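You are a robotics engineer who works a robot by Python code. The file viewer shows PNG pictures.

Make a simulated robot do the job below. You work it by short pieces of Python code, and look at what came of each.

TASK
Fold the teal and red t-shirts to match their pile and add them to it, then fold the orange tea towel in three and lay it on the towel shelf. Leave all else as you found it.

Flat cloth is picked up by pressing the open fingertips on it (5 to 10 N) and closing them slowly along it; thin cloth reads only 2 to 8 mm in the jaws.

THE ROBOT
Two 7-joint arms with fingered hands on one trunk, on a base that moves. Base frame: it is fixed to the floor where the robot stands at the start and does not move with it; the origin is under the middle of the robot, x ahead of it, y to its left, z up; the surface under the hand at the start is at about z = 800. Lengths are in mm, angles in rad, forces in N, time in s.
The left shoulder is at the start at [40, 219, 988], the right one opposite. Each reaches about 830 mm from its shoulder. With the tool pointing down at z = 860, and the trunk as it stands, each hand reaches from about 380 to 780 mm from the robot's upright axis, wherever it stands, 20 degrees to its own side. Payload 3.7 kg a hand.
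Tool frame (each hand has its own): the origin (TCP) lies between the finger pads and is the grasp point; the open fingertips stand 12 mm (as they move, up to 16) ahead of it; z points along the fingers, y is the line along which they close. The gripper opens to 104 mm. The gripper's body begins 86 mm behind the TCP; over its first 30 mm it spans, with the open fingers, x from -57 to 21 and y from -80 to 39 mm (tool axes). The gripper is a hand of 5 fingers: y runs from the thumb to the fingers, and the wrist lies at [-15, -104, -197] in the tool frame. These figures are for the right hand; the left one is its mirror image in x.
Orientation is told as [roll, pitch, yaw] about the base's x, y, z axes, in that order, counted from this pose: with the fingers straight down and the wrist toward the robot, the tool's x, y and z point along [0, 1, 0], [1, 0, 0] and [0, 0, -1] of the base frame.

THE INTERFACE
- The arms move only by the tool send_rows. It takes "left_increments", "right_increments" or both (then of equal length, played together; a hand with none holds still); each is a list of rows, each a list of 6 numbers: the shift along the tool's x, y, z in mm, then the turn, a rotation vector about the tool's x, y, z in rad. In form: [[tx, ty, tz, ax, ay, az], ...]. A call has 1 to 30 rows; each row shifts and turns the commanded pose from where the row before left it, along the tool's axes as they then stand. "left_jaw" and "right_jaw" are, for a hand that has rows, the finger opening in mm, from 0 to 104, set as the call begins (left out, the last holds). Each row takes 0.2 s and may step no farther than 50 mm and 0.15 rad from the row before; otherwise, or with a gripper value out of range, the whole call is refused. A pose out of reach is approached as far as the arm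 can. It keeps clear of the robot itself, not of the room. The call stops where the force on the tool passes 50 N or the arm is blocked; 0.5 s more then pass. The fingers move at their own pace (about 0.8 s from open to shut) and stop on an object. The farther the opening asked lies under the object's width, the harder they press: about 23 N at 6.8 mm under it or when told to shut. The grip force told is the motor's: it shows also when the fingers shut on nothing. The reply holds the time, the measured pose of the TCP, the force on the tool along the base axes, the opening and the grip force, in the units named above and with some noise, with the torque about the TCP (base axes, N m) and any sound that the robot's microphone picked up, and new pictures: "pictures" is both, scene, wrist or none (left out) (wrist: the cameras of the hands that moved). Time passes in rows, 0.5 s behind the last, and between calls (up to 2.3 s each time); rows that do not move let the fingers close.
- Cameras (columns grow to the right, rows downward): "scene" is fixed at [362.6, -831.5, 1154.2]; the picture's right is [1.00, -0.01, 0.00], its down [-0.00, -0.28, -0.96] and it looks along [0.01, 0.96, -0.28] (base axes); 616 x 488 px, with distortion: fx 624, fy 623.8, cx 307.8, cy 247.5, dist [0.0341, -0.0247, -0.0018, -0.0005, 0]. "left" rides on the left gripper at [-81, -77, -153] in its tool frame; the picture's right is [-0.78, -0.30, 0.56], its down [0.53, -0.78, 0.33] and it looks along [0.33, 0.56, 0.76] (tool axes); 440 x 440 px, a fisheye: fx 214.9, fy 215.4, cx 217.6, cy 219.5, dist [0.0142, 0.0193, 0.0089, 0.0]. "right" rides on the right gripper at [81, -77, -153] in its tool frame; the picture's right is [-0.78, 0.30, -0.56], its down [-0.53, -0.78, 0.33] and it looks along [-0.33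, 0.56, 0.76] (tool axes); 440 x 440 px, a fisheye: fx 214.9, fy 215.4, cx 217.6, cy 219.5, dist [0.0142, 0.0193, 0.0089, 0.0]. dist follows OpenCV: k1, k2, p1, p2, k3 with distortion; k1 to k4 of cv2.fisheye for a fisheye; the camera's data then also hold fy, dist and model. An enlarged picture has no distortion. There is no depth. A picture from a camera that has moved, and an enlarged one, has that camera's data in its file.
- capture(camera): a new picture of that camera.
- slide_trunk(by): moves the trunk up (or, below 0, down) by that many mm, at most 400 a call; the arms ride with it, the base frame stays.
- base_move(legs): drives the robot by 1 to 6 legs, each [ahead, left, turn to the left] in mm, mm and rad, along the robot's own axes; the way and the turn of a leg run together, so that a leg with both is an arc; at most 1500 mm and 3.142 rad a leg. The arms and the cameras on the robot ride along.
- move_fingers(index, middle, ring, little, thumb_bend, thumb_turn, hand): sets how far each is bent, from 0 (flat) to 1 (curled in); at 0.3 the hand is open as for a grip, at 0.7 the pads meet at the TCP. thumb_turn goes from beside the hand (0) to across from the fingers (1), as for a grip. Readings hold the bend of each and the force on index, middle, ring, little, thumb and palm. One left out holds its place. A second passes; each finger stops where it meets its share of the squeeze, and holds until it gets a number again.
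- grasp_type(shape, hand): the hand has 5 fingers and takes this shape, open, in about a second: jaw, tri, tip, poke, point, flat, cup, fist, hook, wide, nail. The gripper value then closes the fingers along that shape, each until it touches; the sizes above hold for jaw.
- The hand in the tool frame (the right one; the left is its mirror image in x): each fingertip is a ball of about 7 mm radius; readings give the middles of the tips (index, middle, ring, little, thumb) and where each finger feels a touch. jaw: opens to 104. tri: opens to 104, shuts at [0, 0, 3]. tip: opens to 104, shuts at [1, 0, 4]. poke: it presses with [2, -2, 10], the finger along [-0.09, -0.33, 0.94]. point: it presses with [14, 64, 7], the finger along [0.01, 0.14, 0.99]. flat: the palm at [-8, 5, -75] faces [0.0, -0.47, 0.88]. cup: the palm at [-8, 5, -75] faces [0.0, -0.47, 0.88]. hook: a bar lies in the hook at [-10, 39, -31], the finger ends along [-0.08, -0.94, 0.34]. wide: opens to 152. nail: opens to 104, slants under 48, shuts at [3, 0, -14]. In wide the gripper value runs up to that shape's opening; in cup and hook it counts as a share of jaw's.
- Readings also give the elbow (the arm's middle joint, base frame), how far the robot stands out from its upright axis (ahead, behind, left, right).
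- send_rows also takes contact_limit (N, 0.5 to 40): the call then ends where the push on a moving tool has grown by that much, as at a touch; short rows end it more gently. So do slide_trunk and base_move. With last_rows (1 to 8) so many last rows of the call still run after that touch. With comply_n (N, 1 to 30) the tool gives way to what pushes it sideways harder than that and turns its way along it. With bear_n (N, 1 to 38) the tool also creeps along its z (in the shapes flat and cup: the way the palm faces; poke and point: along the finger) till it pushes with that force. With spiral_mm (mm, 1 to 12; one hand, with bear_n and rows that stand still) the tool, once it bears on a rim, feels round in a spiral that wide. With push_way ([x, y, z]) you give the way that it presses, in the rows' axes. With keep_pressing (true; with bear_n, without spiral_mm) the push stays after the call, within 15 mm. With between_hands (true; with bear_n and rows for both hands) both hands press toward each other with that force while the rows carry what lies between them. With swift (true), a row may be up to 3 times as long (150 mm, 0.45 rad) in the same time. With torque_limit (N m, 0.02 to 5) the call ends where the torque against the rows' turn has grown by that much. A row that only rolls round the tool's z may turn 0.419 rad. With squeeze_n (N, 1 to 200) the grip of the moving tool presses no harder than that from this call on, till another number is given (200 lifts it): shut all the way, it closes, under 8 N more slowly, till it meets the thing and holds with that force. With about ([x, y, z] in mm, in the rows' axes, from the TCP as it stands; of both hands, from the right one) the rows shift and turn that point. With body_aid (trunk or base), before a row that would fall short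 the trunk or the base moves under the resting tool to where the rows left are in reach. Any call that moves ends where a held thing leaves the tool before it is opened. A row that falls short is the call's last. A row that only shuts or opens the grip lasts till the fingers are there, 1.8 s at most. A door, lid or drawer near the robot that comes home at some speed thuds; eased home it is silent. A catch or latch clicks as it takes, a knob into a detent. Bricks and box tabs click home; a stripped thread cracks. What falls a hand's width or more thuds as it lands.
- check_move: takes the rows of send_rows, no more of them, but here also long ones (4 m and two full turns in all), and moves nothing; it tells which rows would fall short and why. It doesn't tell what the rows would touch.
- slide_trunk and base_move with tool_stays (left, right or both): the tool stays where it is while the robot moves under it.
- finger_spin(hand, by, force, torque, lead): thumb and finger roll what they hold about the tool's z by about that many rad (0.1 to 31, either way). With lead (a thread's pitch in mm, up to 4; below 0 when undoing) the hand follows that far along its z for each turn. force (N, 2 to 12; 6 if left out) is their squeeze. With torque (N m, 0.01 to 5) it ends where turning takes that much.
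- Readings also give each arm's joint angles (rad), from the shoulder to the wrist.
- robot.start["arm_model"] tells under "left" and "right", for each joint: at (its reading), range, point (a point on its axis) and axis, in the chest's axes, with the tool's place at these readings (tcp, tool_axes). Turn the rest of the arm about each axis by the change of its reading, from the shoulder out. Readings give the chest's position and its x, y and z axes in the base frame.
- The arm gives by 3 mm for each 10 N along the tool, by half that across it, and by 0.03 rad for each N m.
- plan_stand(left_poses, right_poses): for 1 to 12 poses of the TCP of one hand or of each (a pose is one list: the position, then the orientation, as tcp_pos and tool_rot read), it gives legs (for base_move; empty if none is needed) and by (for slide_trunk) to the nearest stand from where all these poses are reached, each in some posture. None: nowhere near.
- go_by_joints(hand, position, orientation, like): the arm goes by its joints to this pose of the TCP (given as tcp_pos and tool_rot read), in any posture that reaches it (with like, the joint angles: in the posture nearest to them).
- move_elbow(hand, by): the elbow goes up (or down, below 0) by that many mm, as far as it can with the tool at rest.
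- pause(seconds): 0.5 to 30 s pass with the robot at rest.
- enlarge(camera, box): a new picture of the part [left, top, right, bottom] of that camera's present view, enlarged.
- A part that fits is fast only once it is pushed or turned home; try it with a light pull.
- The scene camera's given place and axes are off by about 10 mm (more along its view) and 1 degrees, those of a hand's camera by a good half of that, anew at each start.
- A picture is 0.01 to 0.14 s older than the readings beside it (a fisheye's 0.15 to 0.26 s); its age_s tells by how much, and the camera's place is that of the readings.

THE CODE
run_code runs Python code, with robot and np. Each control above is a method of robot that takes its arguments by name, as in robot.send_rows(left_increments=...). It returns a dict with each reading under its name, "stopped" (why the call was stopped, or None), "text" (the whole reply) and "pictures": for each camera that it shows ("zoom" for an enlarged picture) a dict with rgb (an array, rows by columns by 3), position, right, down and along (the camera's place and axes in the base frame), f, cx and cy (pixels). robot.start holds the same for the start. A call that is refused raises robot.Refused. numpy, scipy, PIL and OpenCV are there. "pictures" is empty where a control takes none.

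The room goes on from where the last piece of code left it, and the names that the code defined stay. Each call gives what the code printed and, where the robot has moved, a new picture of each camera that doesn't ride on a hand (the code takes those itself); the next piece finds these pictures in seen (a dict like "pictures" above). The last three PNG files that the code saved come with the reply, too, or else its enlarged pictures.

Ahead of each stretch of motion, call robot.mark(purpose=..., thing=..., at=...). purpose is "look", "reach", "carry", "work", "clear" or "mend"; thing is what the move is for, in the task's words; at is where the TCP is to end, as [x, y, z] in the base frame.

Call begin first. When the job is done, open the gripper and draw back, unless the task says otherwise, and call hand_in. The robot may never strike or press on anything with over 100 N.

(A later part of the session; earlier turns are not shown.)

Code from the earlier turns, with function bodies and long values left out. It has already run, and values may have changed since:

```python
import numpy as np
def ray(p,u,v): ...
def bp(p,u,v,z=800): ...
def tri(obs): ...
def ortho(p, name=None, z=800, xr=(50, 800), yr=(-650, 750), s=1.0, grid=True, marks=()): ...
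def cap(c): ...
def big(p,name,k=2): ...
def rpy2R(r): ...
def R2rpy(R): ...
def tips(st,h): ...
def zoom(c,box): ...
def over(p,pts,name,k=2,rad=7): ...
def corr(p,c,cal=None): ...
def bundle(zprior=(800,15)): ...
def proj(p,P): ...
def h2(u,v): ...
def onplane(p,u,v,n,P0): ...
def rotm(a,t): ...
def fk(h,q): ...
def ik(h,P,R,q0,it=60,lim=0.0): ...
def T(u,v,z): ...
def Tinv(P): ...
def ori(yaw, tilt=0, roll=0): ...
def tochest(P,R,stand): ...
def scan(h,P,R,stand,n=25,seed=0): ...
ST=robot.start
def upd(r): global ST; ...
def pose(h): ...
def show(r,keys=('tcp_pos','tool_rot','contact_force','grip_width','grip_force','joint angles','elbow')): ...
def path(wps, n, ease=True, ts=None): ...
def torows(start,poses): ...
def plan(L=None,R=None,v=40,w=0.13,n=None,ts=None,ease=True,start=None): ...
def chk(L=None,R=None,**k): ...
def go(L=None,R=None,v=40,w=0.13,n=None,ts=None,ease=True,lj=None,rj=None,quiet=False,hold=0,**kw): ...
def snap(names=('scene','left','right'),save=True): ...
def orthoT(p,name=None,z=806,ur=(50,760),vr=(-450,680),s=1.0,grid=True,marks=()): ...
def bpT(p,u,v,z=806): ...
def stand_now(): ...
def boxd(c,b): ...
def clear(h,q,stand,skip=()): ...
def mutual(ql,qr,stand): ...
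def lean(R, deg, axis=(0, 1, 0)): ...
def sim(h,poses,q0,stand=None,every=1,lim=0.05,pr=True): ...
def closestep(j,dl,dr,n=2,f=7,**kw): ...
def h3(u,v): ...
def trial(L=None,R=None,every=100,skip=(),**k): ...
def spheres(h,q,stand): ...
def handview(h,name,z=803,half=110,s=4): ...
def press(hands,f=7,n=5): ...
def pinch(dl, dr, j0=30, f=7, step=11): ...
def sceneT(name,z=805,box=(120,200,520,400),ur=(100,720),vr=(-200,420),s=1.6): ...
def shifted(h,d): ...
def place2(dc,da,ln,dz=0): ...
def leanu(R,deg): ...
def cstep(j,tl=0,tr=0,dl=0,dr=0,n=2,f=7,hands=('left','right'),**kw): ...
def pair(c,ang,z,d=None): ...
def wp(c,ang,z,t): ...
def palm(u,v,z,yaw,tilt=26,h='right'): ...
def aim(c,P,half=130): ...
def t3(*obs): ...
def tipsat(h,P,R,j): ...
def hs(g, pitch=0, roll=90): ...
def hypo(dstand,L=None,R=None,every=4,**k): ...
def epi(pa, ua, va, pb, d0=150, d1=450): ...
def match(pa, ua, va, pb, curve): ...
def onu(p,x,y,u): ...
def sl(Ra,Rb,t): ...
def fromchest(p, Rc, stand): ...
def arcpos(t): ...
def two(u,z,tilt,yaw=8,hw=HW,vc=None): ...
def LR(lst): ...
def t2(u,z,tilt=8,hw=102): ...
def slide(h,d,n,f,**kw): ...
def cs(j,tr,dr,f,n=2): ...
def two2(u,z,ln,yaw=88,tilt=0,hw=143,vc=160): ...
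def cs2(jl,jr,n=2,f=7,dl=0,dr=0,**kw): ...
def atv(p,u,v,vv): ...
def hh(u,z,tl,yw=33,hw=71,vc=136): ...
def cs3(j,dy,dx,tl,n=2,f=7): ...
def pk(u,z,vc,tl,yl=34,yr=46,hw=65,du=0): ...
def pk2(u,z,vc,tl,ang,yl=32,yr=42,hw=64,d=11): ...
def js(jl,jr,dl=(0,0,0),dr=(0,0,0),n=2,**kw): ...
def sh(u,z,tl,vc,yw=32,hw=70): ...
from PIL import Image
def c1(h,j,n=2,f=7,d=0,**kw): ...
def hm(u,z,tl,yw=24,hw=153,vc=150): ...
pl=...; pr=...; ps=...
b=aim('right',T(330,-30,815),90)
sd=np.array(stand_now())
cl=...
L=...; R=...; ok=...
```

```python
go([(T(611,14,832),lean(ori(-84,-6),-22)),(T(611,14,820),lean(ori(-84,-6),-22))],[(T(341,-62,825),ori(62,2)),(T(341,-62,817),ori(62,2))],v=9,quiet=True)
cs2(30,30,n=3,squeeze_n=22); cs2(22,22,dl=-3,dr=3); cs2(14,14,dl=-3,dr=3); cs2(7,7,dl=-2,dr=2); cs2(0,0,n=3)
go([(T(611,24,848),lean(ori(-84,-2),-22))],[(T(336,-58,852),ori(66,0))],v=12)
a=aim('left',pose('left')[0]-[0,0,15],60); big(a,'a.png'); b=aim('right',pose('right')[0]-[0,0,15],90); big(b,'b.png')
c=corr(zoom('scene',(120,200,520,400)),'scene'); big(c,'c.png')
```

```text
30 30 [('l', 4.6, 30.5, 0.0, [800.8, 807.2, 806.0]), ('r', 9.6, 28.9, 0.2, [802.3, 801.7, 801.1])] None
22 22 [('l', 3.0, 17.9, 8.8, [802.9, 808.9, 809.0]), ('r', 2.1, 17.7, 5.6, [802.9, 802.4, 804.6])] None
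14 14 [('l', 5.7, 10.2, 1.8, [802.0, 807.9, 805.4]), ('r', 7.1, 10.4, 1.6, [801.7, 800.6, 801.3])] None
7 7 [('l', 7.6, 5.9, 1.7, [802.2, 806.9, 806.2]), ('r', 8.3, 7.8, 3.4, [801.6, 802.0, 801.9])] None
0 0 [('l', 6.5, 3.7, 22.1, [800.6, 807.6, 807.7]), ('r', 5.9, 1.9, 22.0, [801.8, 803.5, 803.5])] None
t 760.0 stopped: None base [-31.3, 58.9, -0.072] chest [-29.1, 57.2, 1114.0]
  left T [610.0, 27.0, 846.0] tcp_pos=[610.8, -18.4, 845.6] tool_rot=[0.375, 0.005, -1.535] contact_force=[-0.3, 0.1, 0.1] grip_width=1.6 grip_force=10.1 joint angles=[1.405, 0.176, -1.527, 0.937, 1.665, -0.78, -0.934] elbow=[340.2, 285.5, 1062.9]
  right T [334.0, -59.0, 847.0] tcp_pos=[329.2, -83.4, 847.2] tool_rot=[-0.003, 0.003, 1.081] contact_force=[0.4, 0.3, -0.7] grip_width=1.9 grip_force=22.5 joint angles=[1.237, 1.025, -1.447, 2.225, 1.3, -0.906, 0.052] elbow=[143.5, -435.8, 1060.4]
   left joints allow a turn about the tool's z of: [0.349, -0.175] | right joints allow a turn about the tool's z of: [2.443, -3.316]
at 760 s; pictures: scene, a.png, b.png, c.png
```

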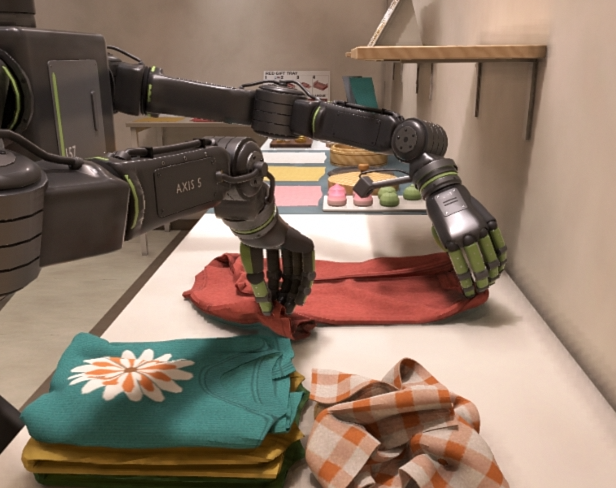

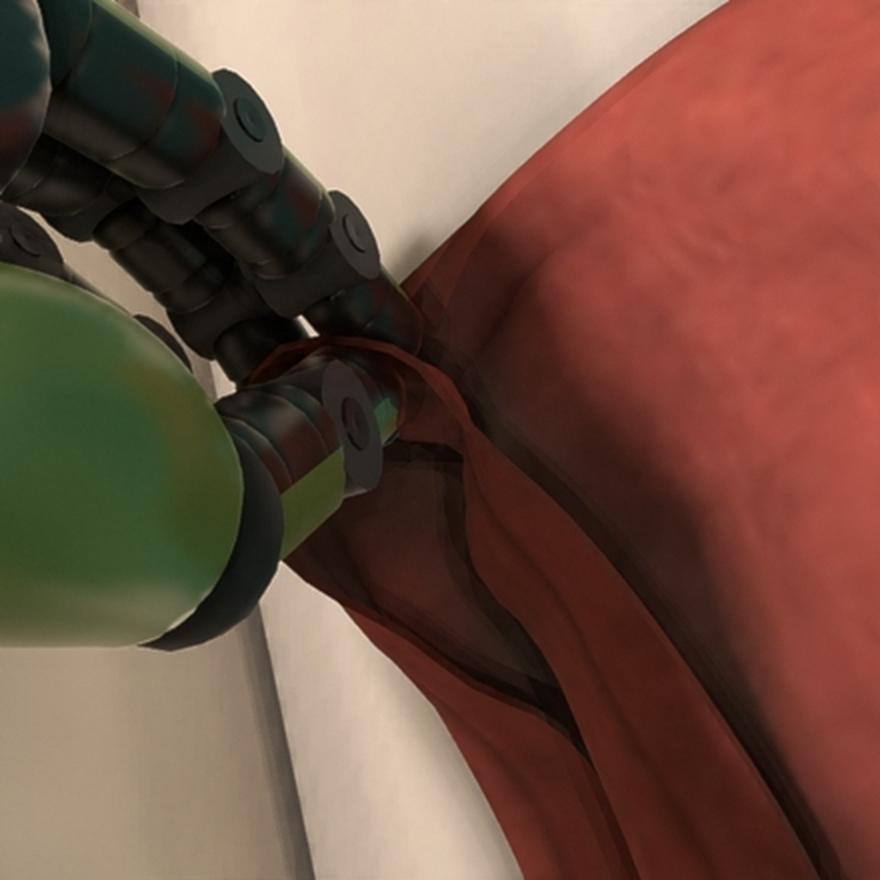

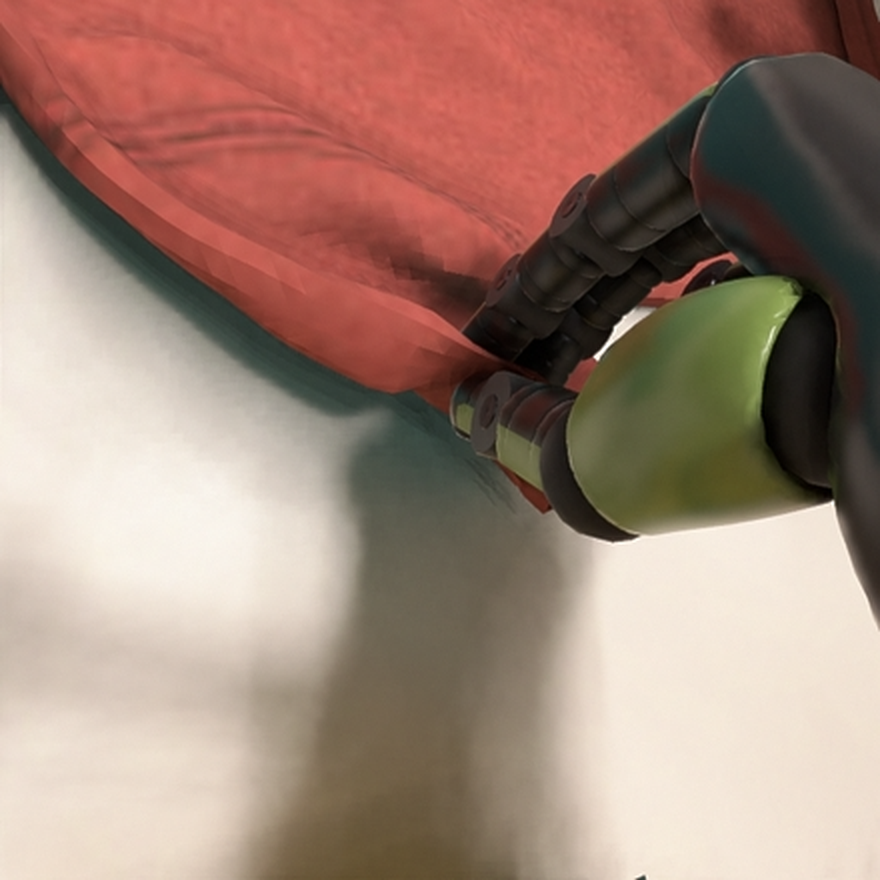

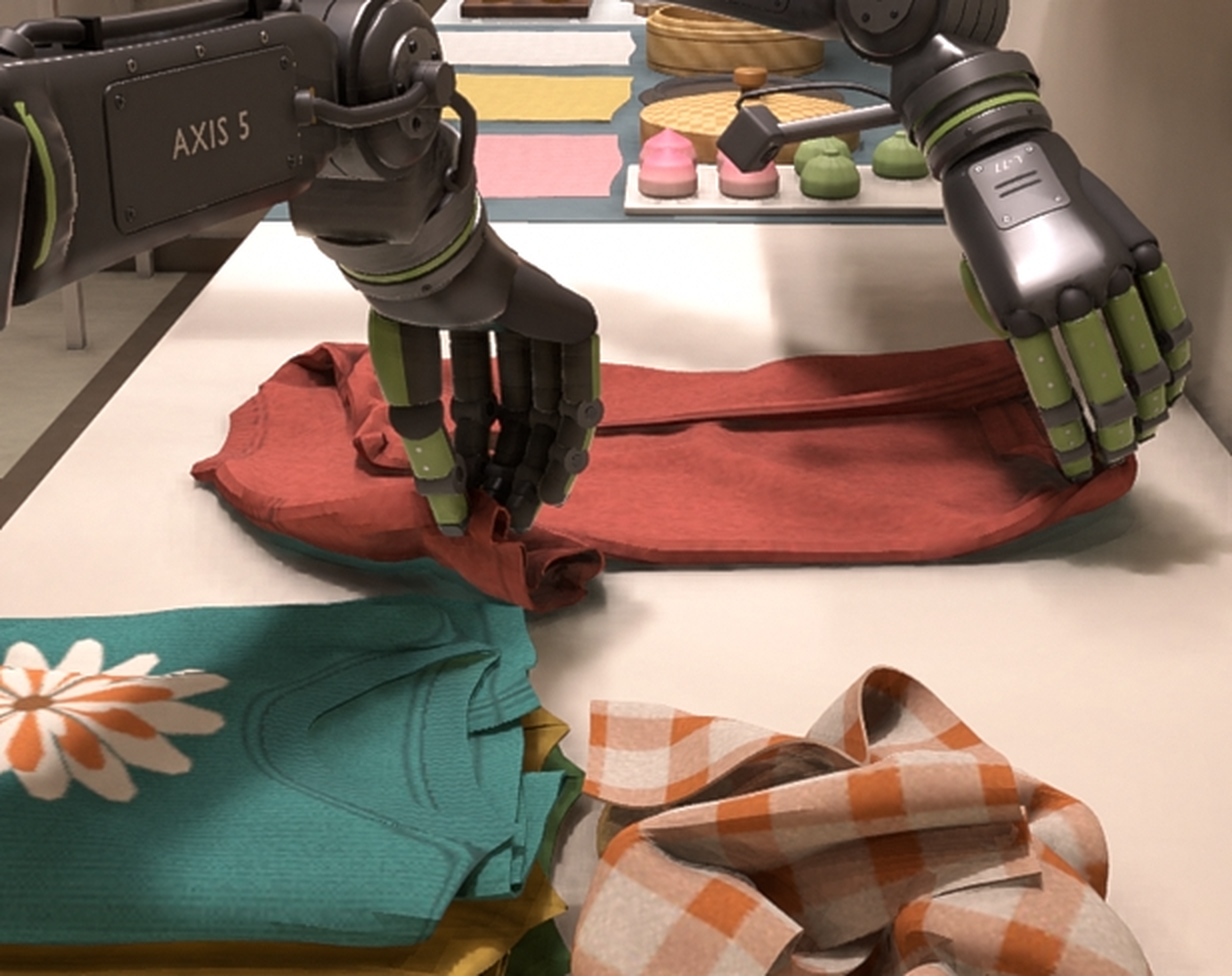

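```python
robot.mark(purpose='work',thing='red t-shirt',at=T(288,170,834).tolist())
R=[(T(305,-56,895),ori(76,-2)),(T(290,-8,928),ori(84,-6)),(T(288,55,930),ori(88,-10)),(T(288,120,898),ori(88,-14)),(T(288,165,848),ori(88,-16))]
L=[(T(611,32,852),lean(ori(-84,0),-22)),(T(611,45,860),lean(ori(-84,5),-22)),(T(611,62,863),lean(ori(-84,10),-22)),(T(611,85,853),lean(ori(-84,15),-22)),(T(611,100,837),lean(ori(-84,18),-22))]
ok=trial(L,R,v=20); print(ok)
if ok[0] and ok[1]>12 and ok[2]>15:
    go(L,R,v=20)
    ps=sceneT('s.png',z=810,ur=(100,720),vr=(-150,470),s=1.5); big(ps,'a.png')
    pl=corr(cap('left'),'left'); pr=corr(cap('right'),'right')
    Image.fromarray(np.hstack([np.array(Image.fromarray(p['rgb']).resize((880,880),Image.LANCZOS)) for p in (pl,pr)])).save('h.png')
```

```text
clear {'left': ((40, 'wrist', 'shelf'), 4), 'right': ((78, 'palm', 'pile'), 0)} mutual ((73, 'fore', 'knuckle'), 20) end q {'left': [1.16, 0.39, -1.18, 0.93, 2.03, -0.85, -1.57], 'right': [1.44, 0.1, -1.6, 1.8, 1.37, -1.2, 0.18]}
22 rows; every row is in reach
left fingertips at the last pose, as now bent (base frame): [[614.0, 45.0, 832.0], [629.0, 47.0, 839.0], [644.0, 52.0, 846.0], [654.0, 55.0, 864.0], [619.0, 54.0, 836.0]]
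right fingertips at the last pose, as now bent (base frame): [[299.0, 150.0, 842.0], [313.0, 148.0, 843.0], [328.0, 142.0, 846.0], [344.0, 145.0, 858.0], [302.0, 137.0, 847.0]]
(True, 40, 73)
t 765.4 stopped: None base [-31.3, 58.9, -0.072] chest [-28.1, 59.0, 1118.5]
  left T [612.0, 98.0, 837.0] tcp_pos=[617.1, 52.6, 836.8] tool_rot=[0.409, -0.336, -1.673] contact_force=[0.4, 0.7, 0.7] grip_width=1.6 grip_force=9.7 joint angles=[1.152, 0.389, -1.169, 0.935, 2.035, -0.846, -1.581] elbow=[313.1, 358.5, 1002.5]
  right T [289.0, 165.0, 848.0] tcp_pos=[300.9, 143.3, 848.0] tool_rot=[0.001, 0.279, 1.456] contact_force=[-0.4, -0.7, 0.1] grip_width=1.9 grip_force=21.7 joint angles=[1.433, 0.101, -1.604, 1.801, 1.358, -1.196, 0.187] elbow=[307.1, -200.1, 1075.6]
   left joints allow a turn about the tool's z of: [0.524, -0.524] | right joints allow a turn about the tool's z of: [1.92, -1.745]
at 766 s; pictures: scene, s.png, a.png, h.png
```

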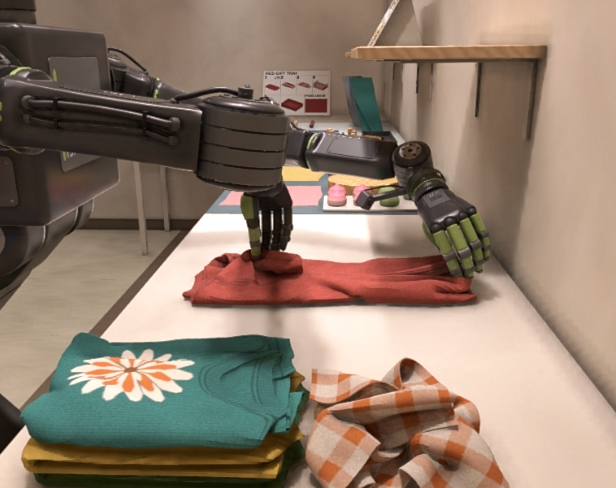

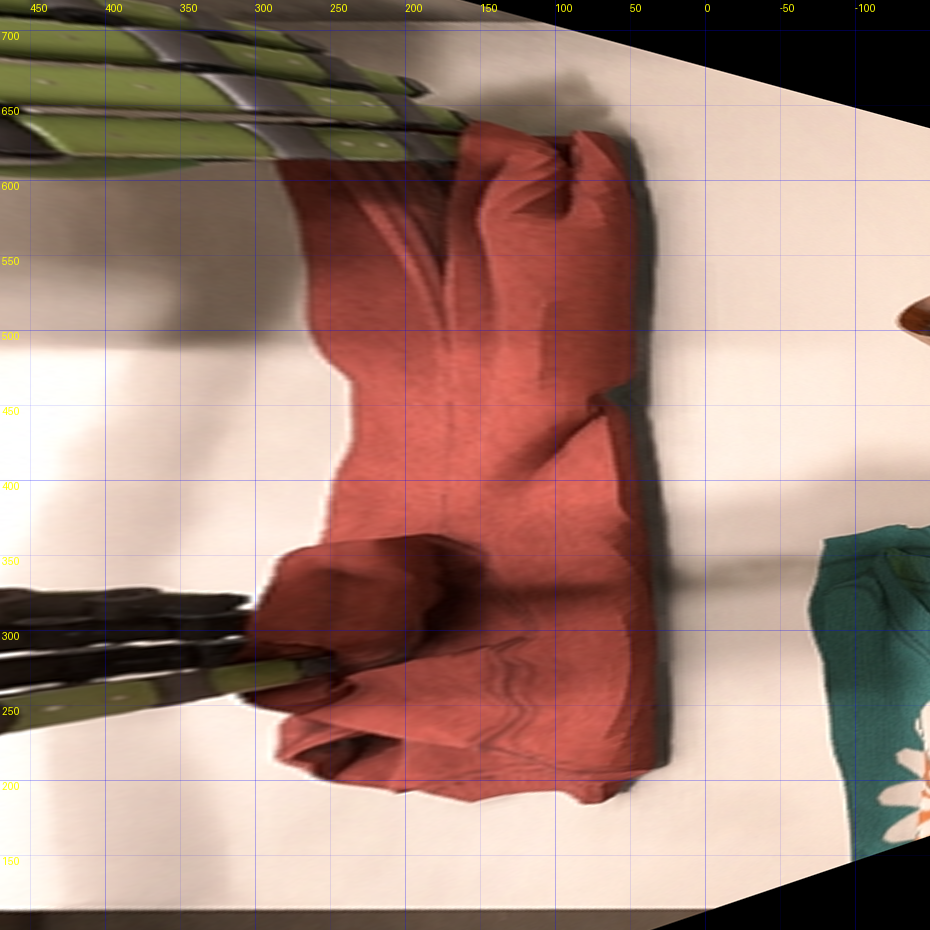

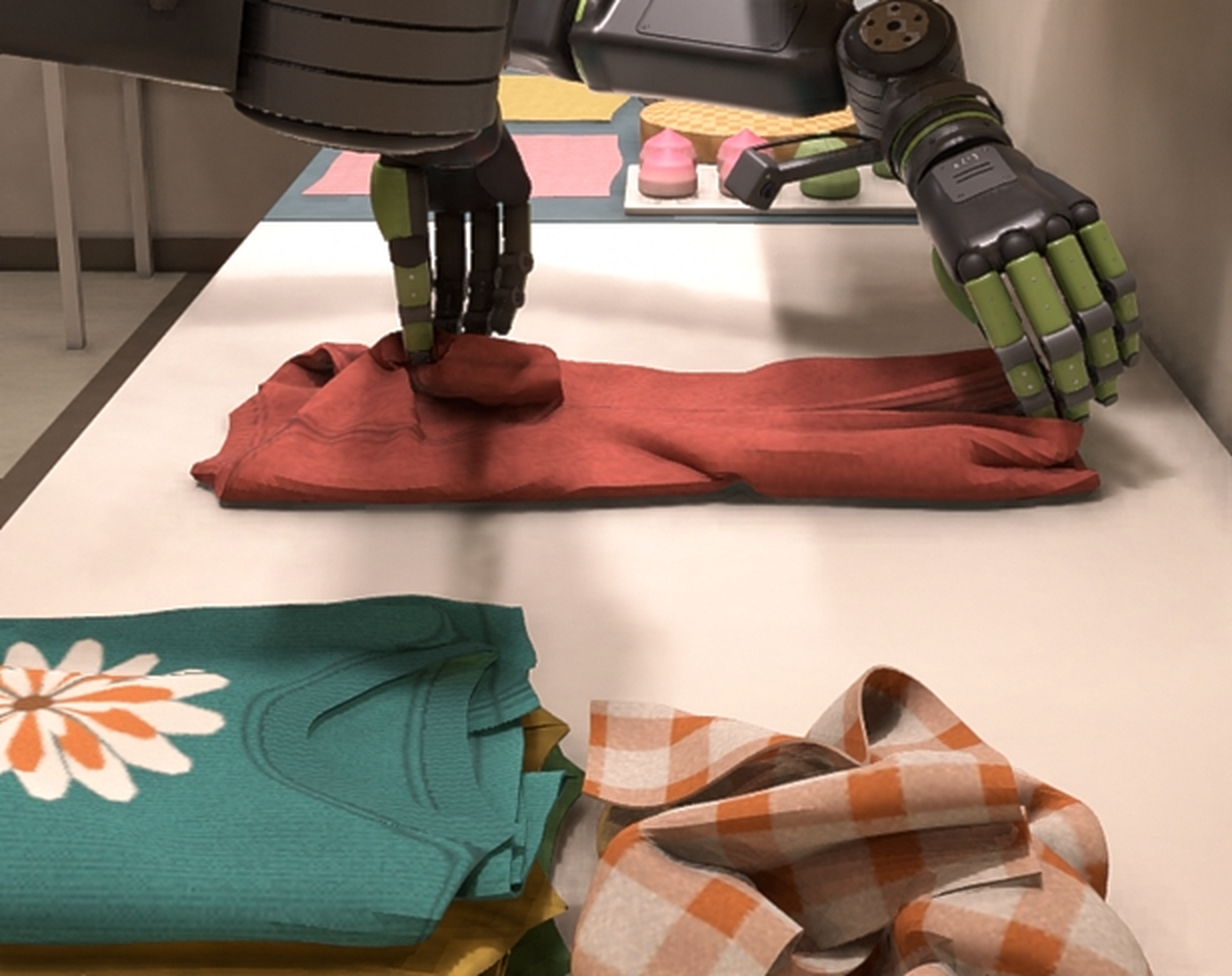

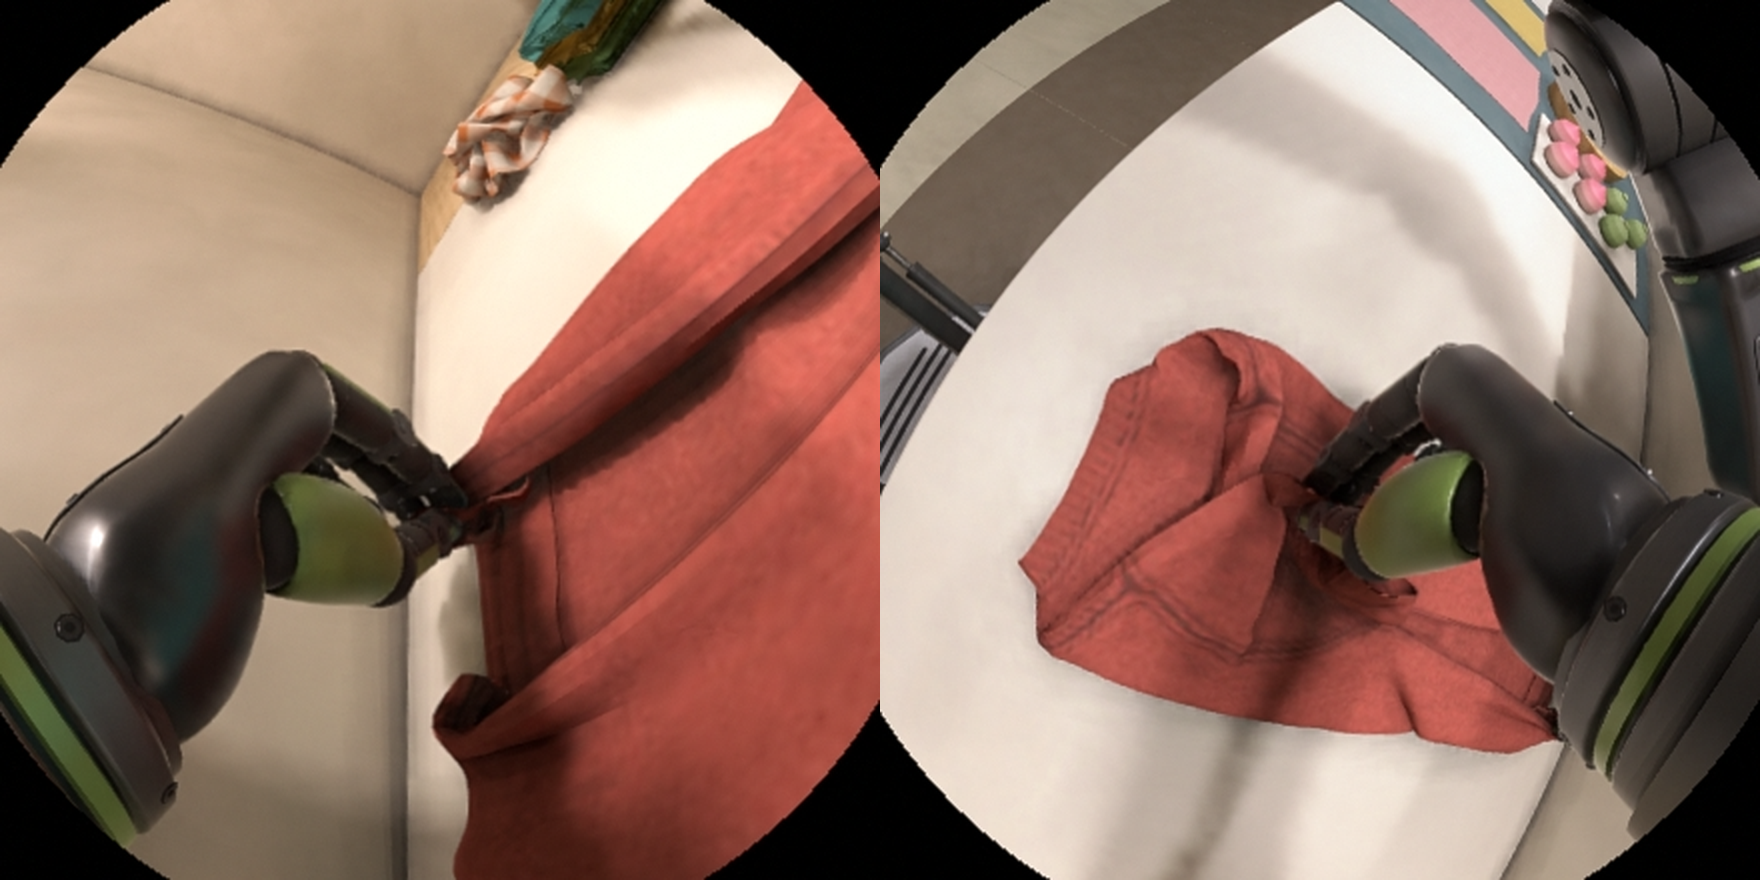

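```python
go([(T(612,114,832),lean(ori(-84,16),-22))],[(T(290,170,836),ori(88,-12))],n=3,quiet=True)
L=[(T(612,130,830),lean(ori(-84,12),-22)),(T(612,148,834),lean(ori(-84,10),-22)),(T(606,152,868),lean(ori(-80,12),-24))]
R=[(T(292,192,834),ori(88,-7)),(T(295,218,835),ori(88,-5)),(T(295,226,880),ori(84,-2))]
ok=trial(L,R,n=10); print(ok)
if ok[0] and ok[1]>12 and ok[2]>15:
    go(L,R,n=10,lj=24,rj=26)
    ps=sceneT('s.png',z=812,ur=(100,720),vr=(-150,470),s=1.5); big(ps,'a.png')
    pl=corr(cap('left'),'left'); pr=corr(cap('right'),'right')
    Image.fromarray(np.hstack([np.array(Image.fromarray(p['rgb']).resize((880,880),Image.LANCZOS)) for p in (pl,pr)])).save('h.png')
```

```text
clear {'left': ((57, 'wrist', 'shelf'), 9), 'right': ((79, 'knuckle', 'table'), 0)} mutual ((63, 'fore', 'knuckle'), 9) end q {'left': [1.21, 0.57, -1.24, 1.17, 1.92, -0.77, -1.34], 'right': [1.39, 0.07, -1.52, 1.79, 1.24, -1.05, 0.28]}
10 rows; every row is in reach
left fingertips at the last pose, as now bent (base frame): [[613.0, 97.0, 863.0], [628.0, 101.0, 871.0], [642.0, 107.0, 878.0], [651.0, 109.0, 896.0], [617.0, 108.0, 867.0]]
right fingertips at the last pose, as now bent (base frame): [[310.0, 211.0, 876.0], [324.0, 207.0, 877.0], [339.0, 201.0, 879.0], [354.0, 199.0, 892.0], [312.0, 198.0, 878.0]]
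(True, 57, 63)
t 769.2 stopped: None base [-31.3, 58.9, -0.072] chest [-28.2, 58.7, 1115.5]
  left T [608.0, 152.0, 869.0] tcp_pos=[617.2, 106.2, 868.6] tool_rot=[0.421, -0.259, -1.571] contact_force=[0.3, -0.5, -0.4] grip_width=25.0 grip_force=0.0 joint angles=[1.234, 0.572, -1.265, 1.168, 1.936, -0.768, -1.333] elbow=[298.1, 411.9, 1030.2]
  right T [297.0, 227.0, 881.0] tcp_pos=[312.9, 204.2, 880.8] tool_rot=[0.0, 0.037, 1.387] contact_force=[0.1, 0.6, 0.3] grip_width=26.2 grip_force=0.0 joint angles=[1.412, 0.073, -1.527, 1.791, 1.257, -1.047, 0.288] elbow=[304.9, -191.3, 1064.9]
   left joints allow a turn about the tool's z of: [1.222, -0.349] | right joints allow a turn about the tool's z of: [1.745, -1.745]
at 769 s; pictures: scene, s.png, a.png, h.png
```

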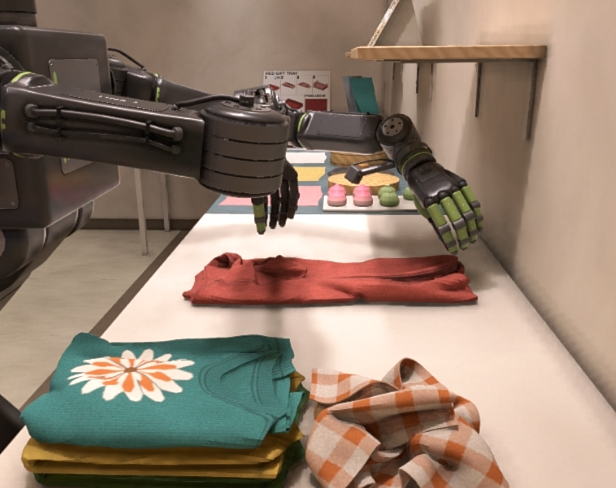

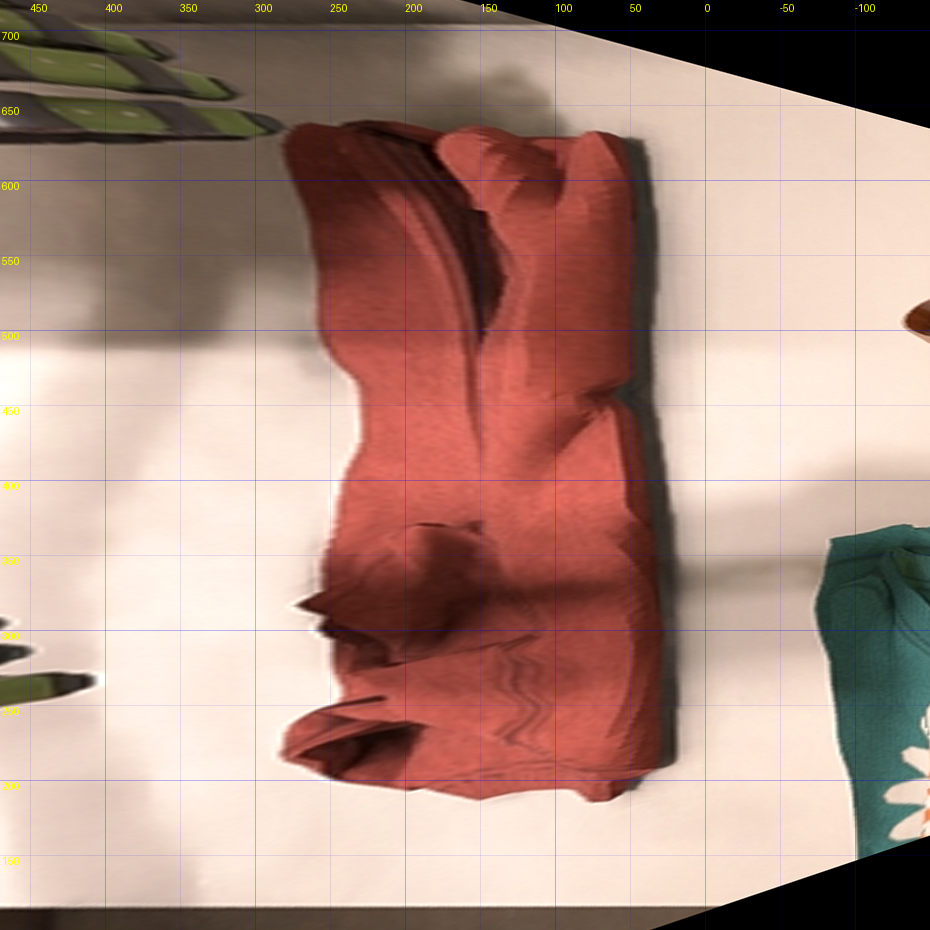

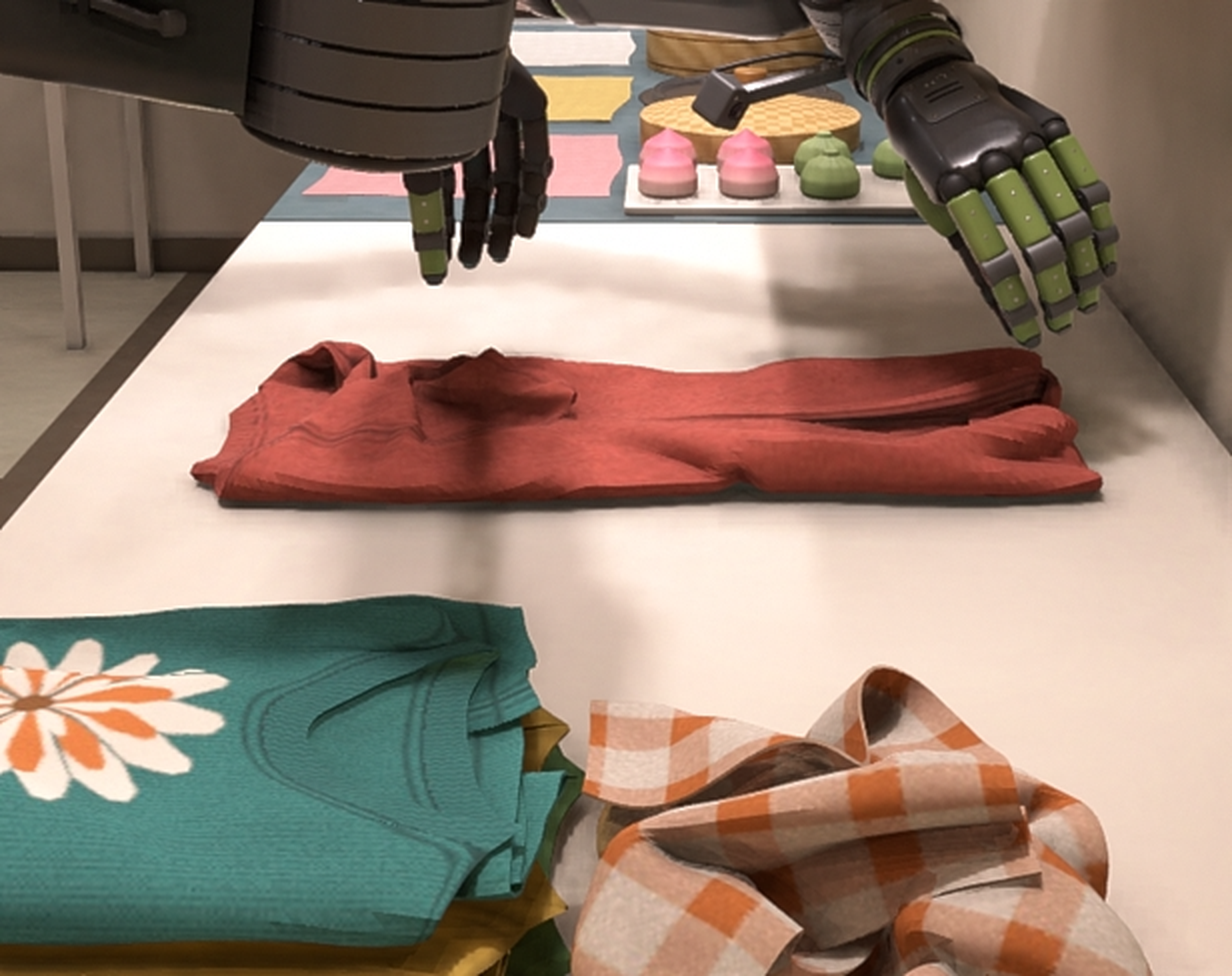

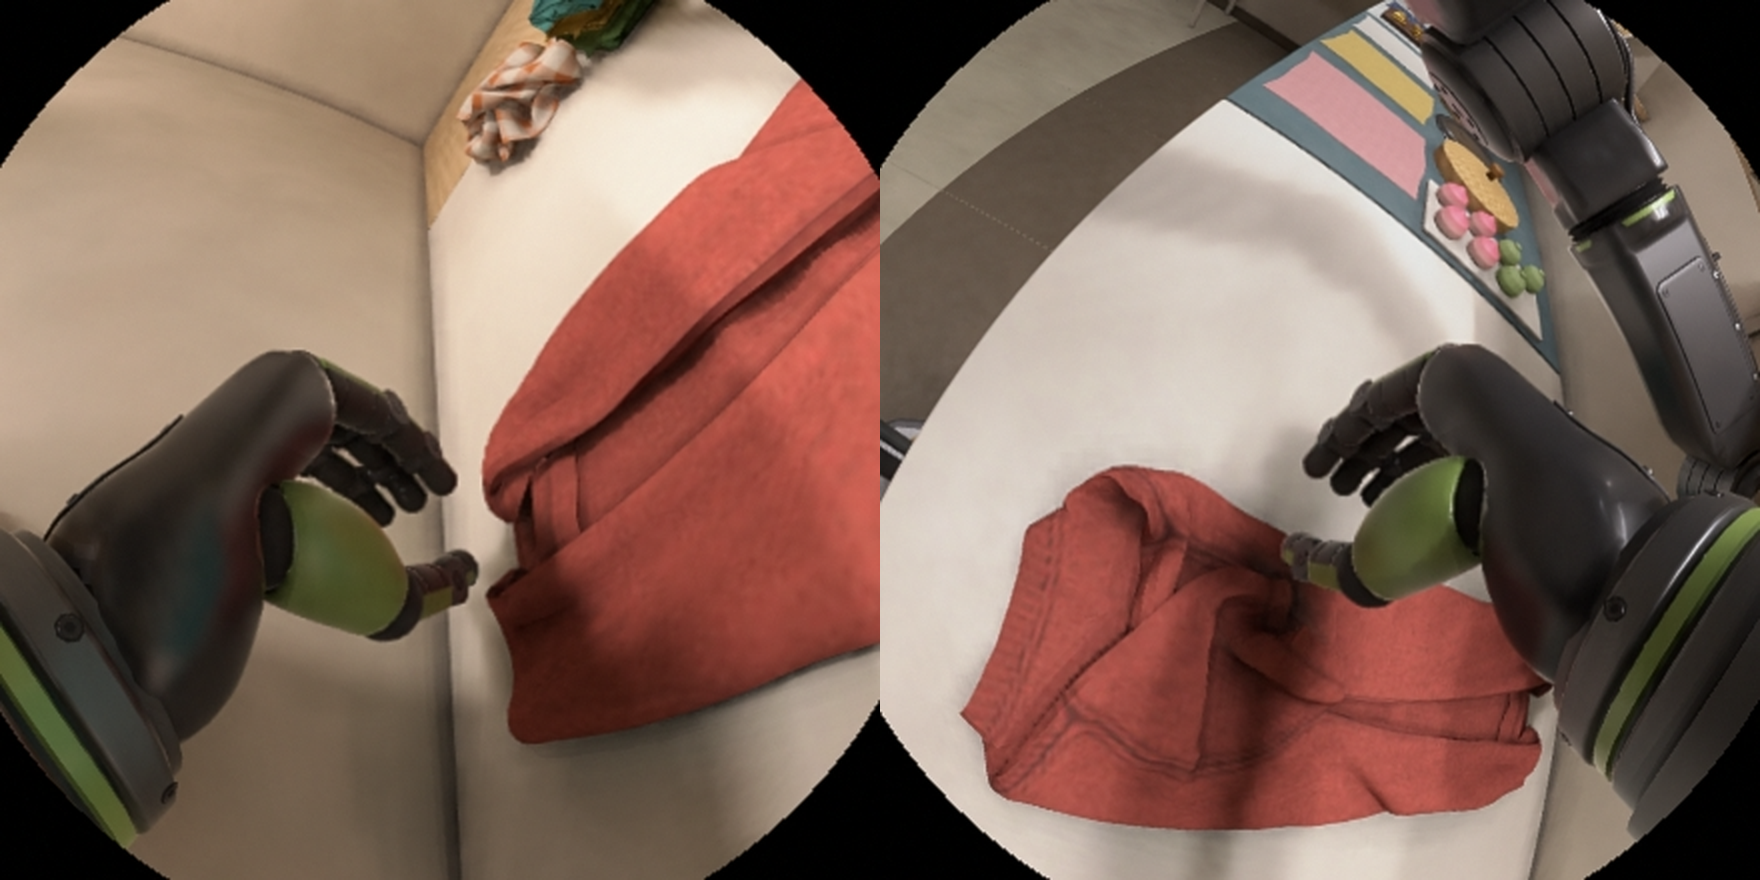

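```python
robot.mark(purpose='reach',thing='red t-shirt',at=T(218,137,820).tolist())
sd=stand_now(); du=-228-sd[0]; dv=137-sd[1]; print(sd,du,dv)
L=[(T(560,160,885),lean(ori(-62,10),-16)),(T(222-du,214-dv,872),ori(-33,0))]
R=[(T(330,70,905),ori(60,0)),(T(214-du,60-dv,872),ori(33,0))]
ts=[0,0.55,1]
ok=trial(L,R,v=30,ts=ts); print(ok)
if ok[0] and ok[1]>12 and ok[2]>15:
    go(L,R,v=30,ts=ts,lj=48,rj=40,quiet=True)
    r=upd(robot.base_move(legs=[[du,dv,0]])); show(r)
    handview('left','a.png',z=812,half=90,s=4.5); handview('right','b.png',z=810,half=90,s=4.5)
    c=aim('scene',T(240,140,815),110); big(c,'c.png')
```

```text
(np.float64(-32.47262359427543), np.float64(56.44872644182956), np.float64(0.12470387505807348), np.float64(1115.5)) -195.52737640572457 80.55127355817044
clear {'left': ((26, 'wrist', 'shelf'), 10), 'right': ((98, 'wrist', 'shelf'), 0)} mutual ((52, 'cam', 'cam'), 15) end q {'left': [1.43, 0.76, -1.57, 2.08, 0.96, -1.08, 0.87], 'right': [1.34, 0.78, -1.47, 2.11, 0.93, -1.14, 0.85]}
16 rows; every row is in reach
left fingertips at the last pose, as now bent (base frame): [[437.0, 86.0, 866.0], [448.0, 99.0, 866.0], [458.0, 113.0, 870.0], [468.0, 124.0, 882.0], [410.0, 114.0, 866.0]]
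right fingertips at the last pose, as now bent (base frame): [[421.0, -37.0, 867.0], [429.0, -52.0, 867.0], [437.0, -66.0, 871.0], [447.0, -79.0, 883.0], [387.0, -62.0, 867.0]]
(True, 26, 52)
t 775.8 stopped: None base [-220.0, 152.7, -0.068] chest [-216.5, 153.1, 1115.0]
  left T [223.0, 214.0, 870.0] tcp_pos=[238.6, 196.7, 870.0] tool_rot=[-0.002, -0.007, -0.647] contact_force=[-1.2, 0.1, 0.2] grip_width=47.9 grip_force=0.0 joint angles=[1.398, 0.771, -1.534, 2.089, 0.941, -1.094, 0.864] elbow=[86.6, 557.4, 1072.5]
  right T [214.0, 59.0, 872.0] tcp_pos=[217.5, 43.4, 871.5] tool_rot=[0.004, -0.004, 0.504] contact_force=[-0.2, -0.2, 0.9] grip_width=39.9 grip_force=0.0 joint angles=[1.33, 0.778, -1.452, 2.122, 0.93, -1.152, 0.845] elbow=[21.6, -294.2, 1060.9]
at 776 s; pictures: scene, a.png, b.png, c.png
```

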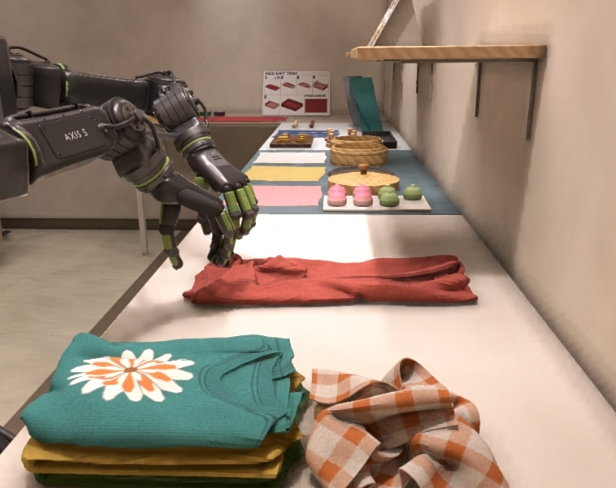

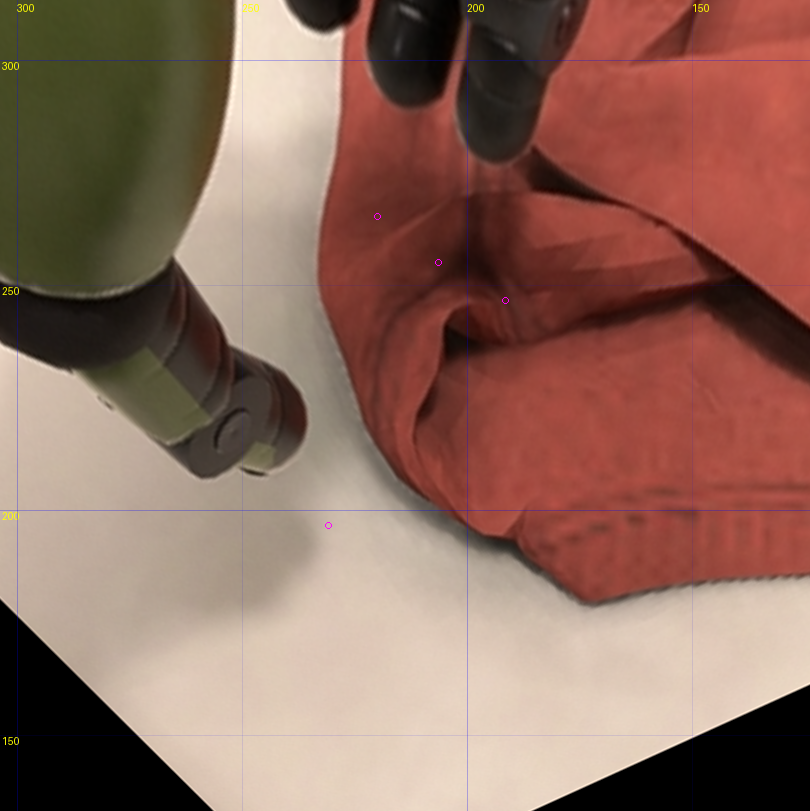

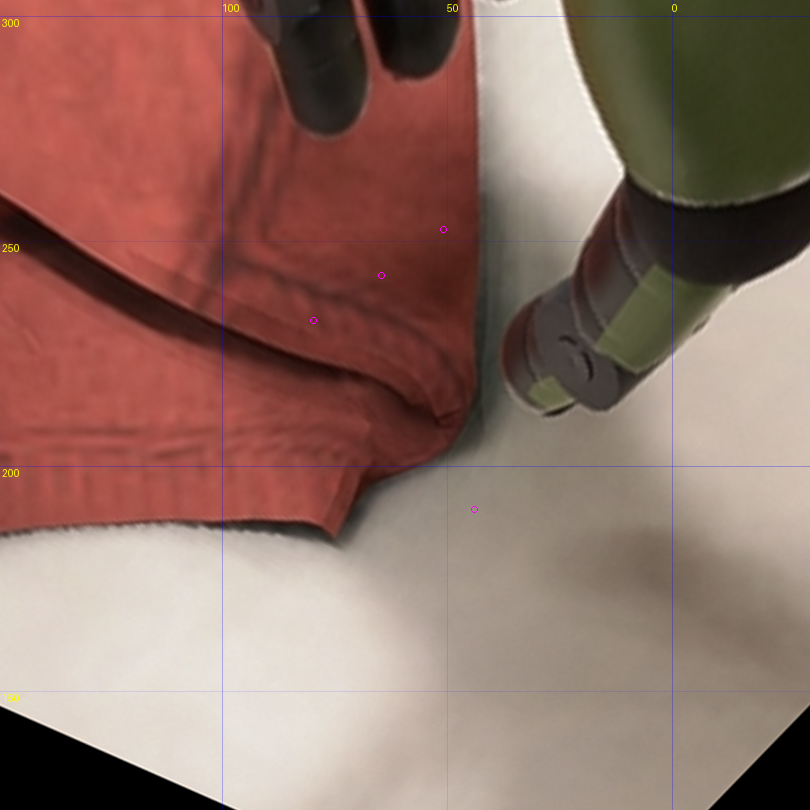

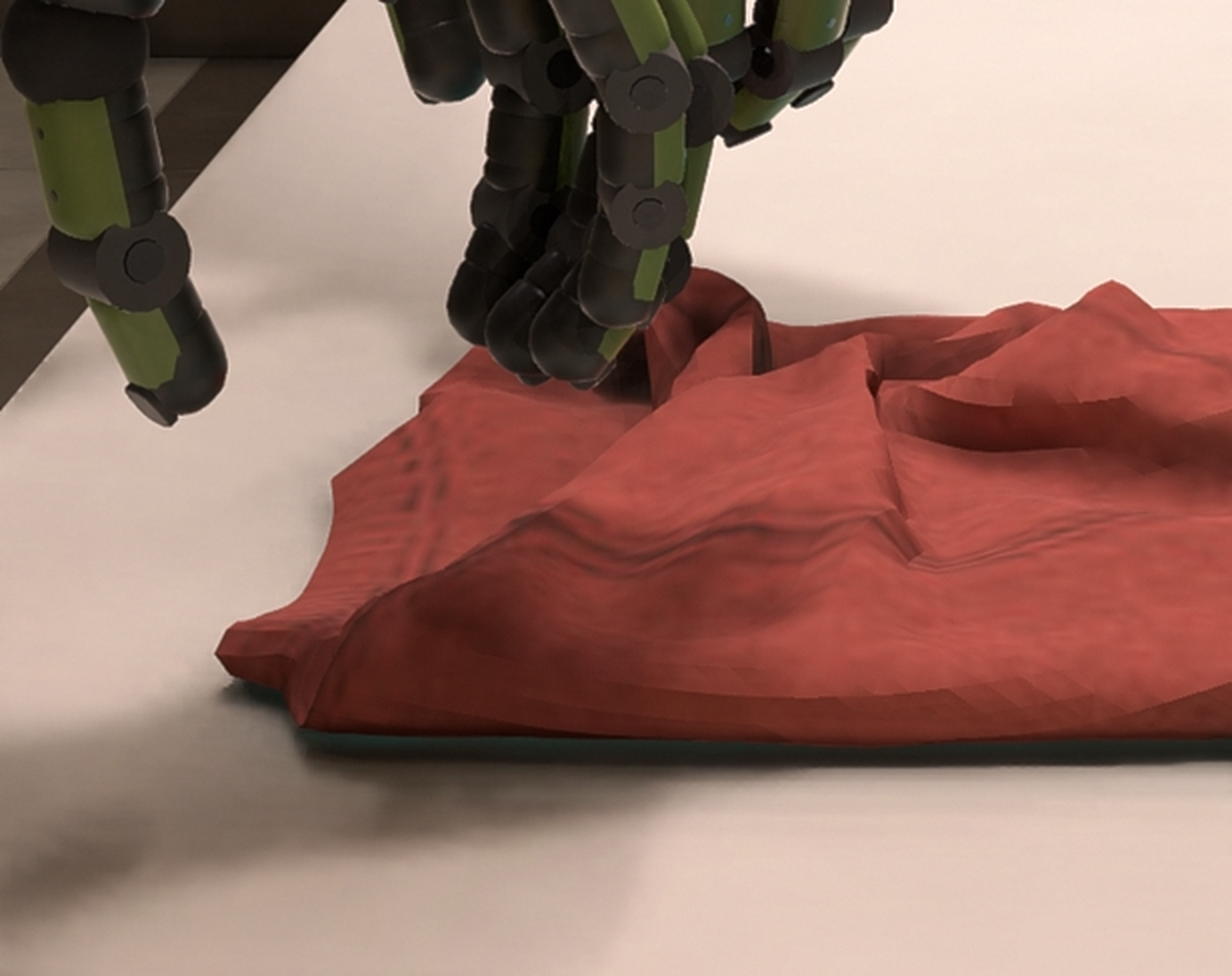

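```python
go([(T(227,208,845),ori(-33,8)),(T(227,208,824),ori(-33,9))],[(T(219,62,845),ori(33,6)),(T(219,62,821),ori(33,7))],v=14,quiet=True)
cs2(48,40,n=3,squeeze_n=22); cs2(38,32,dl=4,dr=3); cs2(28,23,dl=4,dr=4); cs2(19,15,dl=4,dr=3); cs2(10,8,dl=3,dr=3); cs2(0,0,n=3)
PL=Tinv(pose('left')[0]); PR=Tinv(pose('right')[0]); print(PL,PR)
go([(T(PL[0],PL[1]+1,858),ori(-33,6))],[(T(PR[0],PR[1]-1,856),ori(33,6))],v=12)
a=aim('left',pose('right')[0]-[0,0,15],70); big(a,'a.png'); b=aim('right',pose('left')[0]-[0,0,15],70); big(b,'b.png')
c=aim('scene',T(250,140,826),110); big(c,'c.png')
```

```text
48 40 [('l', 3.6, 48.2, 0.1, [811.7, 811.5, 802.6]), ('r', 6.1, 40.3, 0.1, [807.7, 807.6, 802.9])] None
38 32 [('l', 0.3, 30.4, 9.4, [809.6, 809.1, 810.4]), ('r', 0.9, 22.6, 6.0, [806.7, 807.4, 807.9])] None
28 23 [('l', 7.2, 27.9, 0.1, [807.5, 807.3, 802.7]), ('r', 7.8, 23.9, 0.1, [804.6, 804.9, 803.1])] None
19 15 [('l', 1.8, 18.3, 9.7, [805.6, 805.8, 805.1]), ('r', 3.3, 14.8, 9.5, [803.8, 805.3, 804.9])] None
10 8 [('l', 6.4, 11.9, 10.9, [804.9, 803.9, 804.7]), ('r', 6.0, 11.5, 14.4, [803.8, 804.7, 804.9])] None
0 0 [('l', 7.2, 6.2, 22.4, [803.2, 803.3, 802.8]), ('r', 7.2, 8.0, 22.9, [803.6, 804.4, 803.7])] None
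[241.33932047 200.03535286 812.4       ] [231.34580123  70.03727759 812.8       ]
t 784.9 stopped: None base [-220.0, 152.7, -0.068] chest [-217.6, 152.9, 1113.9]
  left T [242.0, 200.0, 854.0] tcp_pos=[256.4, 181.6, 854.1] tool_rot=[0.006, -0.1, -0.647] contact_force=[-0.4, 0.2, 0.2] grip_width=5.3 grip_force=22.0 joint angles=[1.311, 0.745, -1.517, 2.054, 0.785, -1.026, 0.894] elbow=[88.9, 550.2, 1051.9]
  right T [231.0, 69.0, 853.0] tcp_pos=[235.3, 52.2, 853.2] tool_rot=[0.009, -0.106, 0.498] contact_force=[0.3, -0.1, -0.1] grip_width=3.4 grip_force=22.2 joint angles=[1.227, 0.775, -1.438, 2.098, 0.759, -1.056, 0.873] elbow=[19.0, -290.9, 1037.9]
   left joints allow a turn about the tool's z of: [3.491, -2.269] | right joints allow a turn about the tool's z of: [2.094, -3.665]
at 785 s; pictures: scene, a.png, b.png, c.png
```

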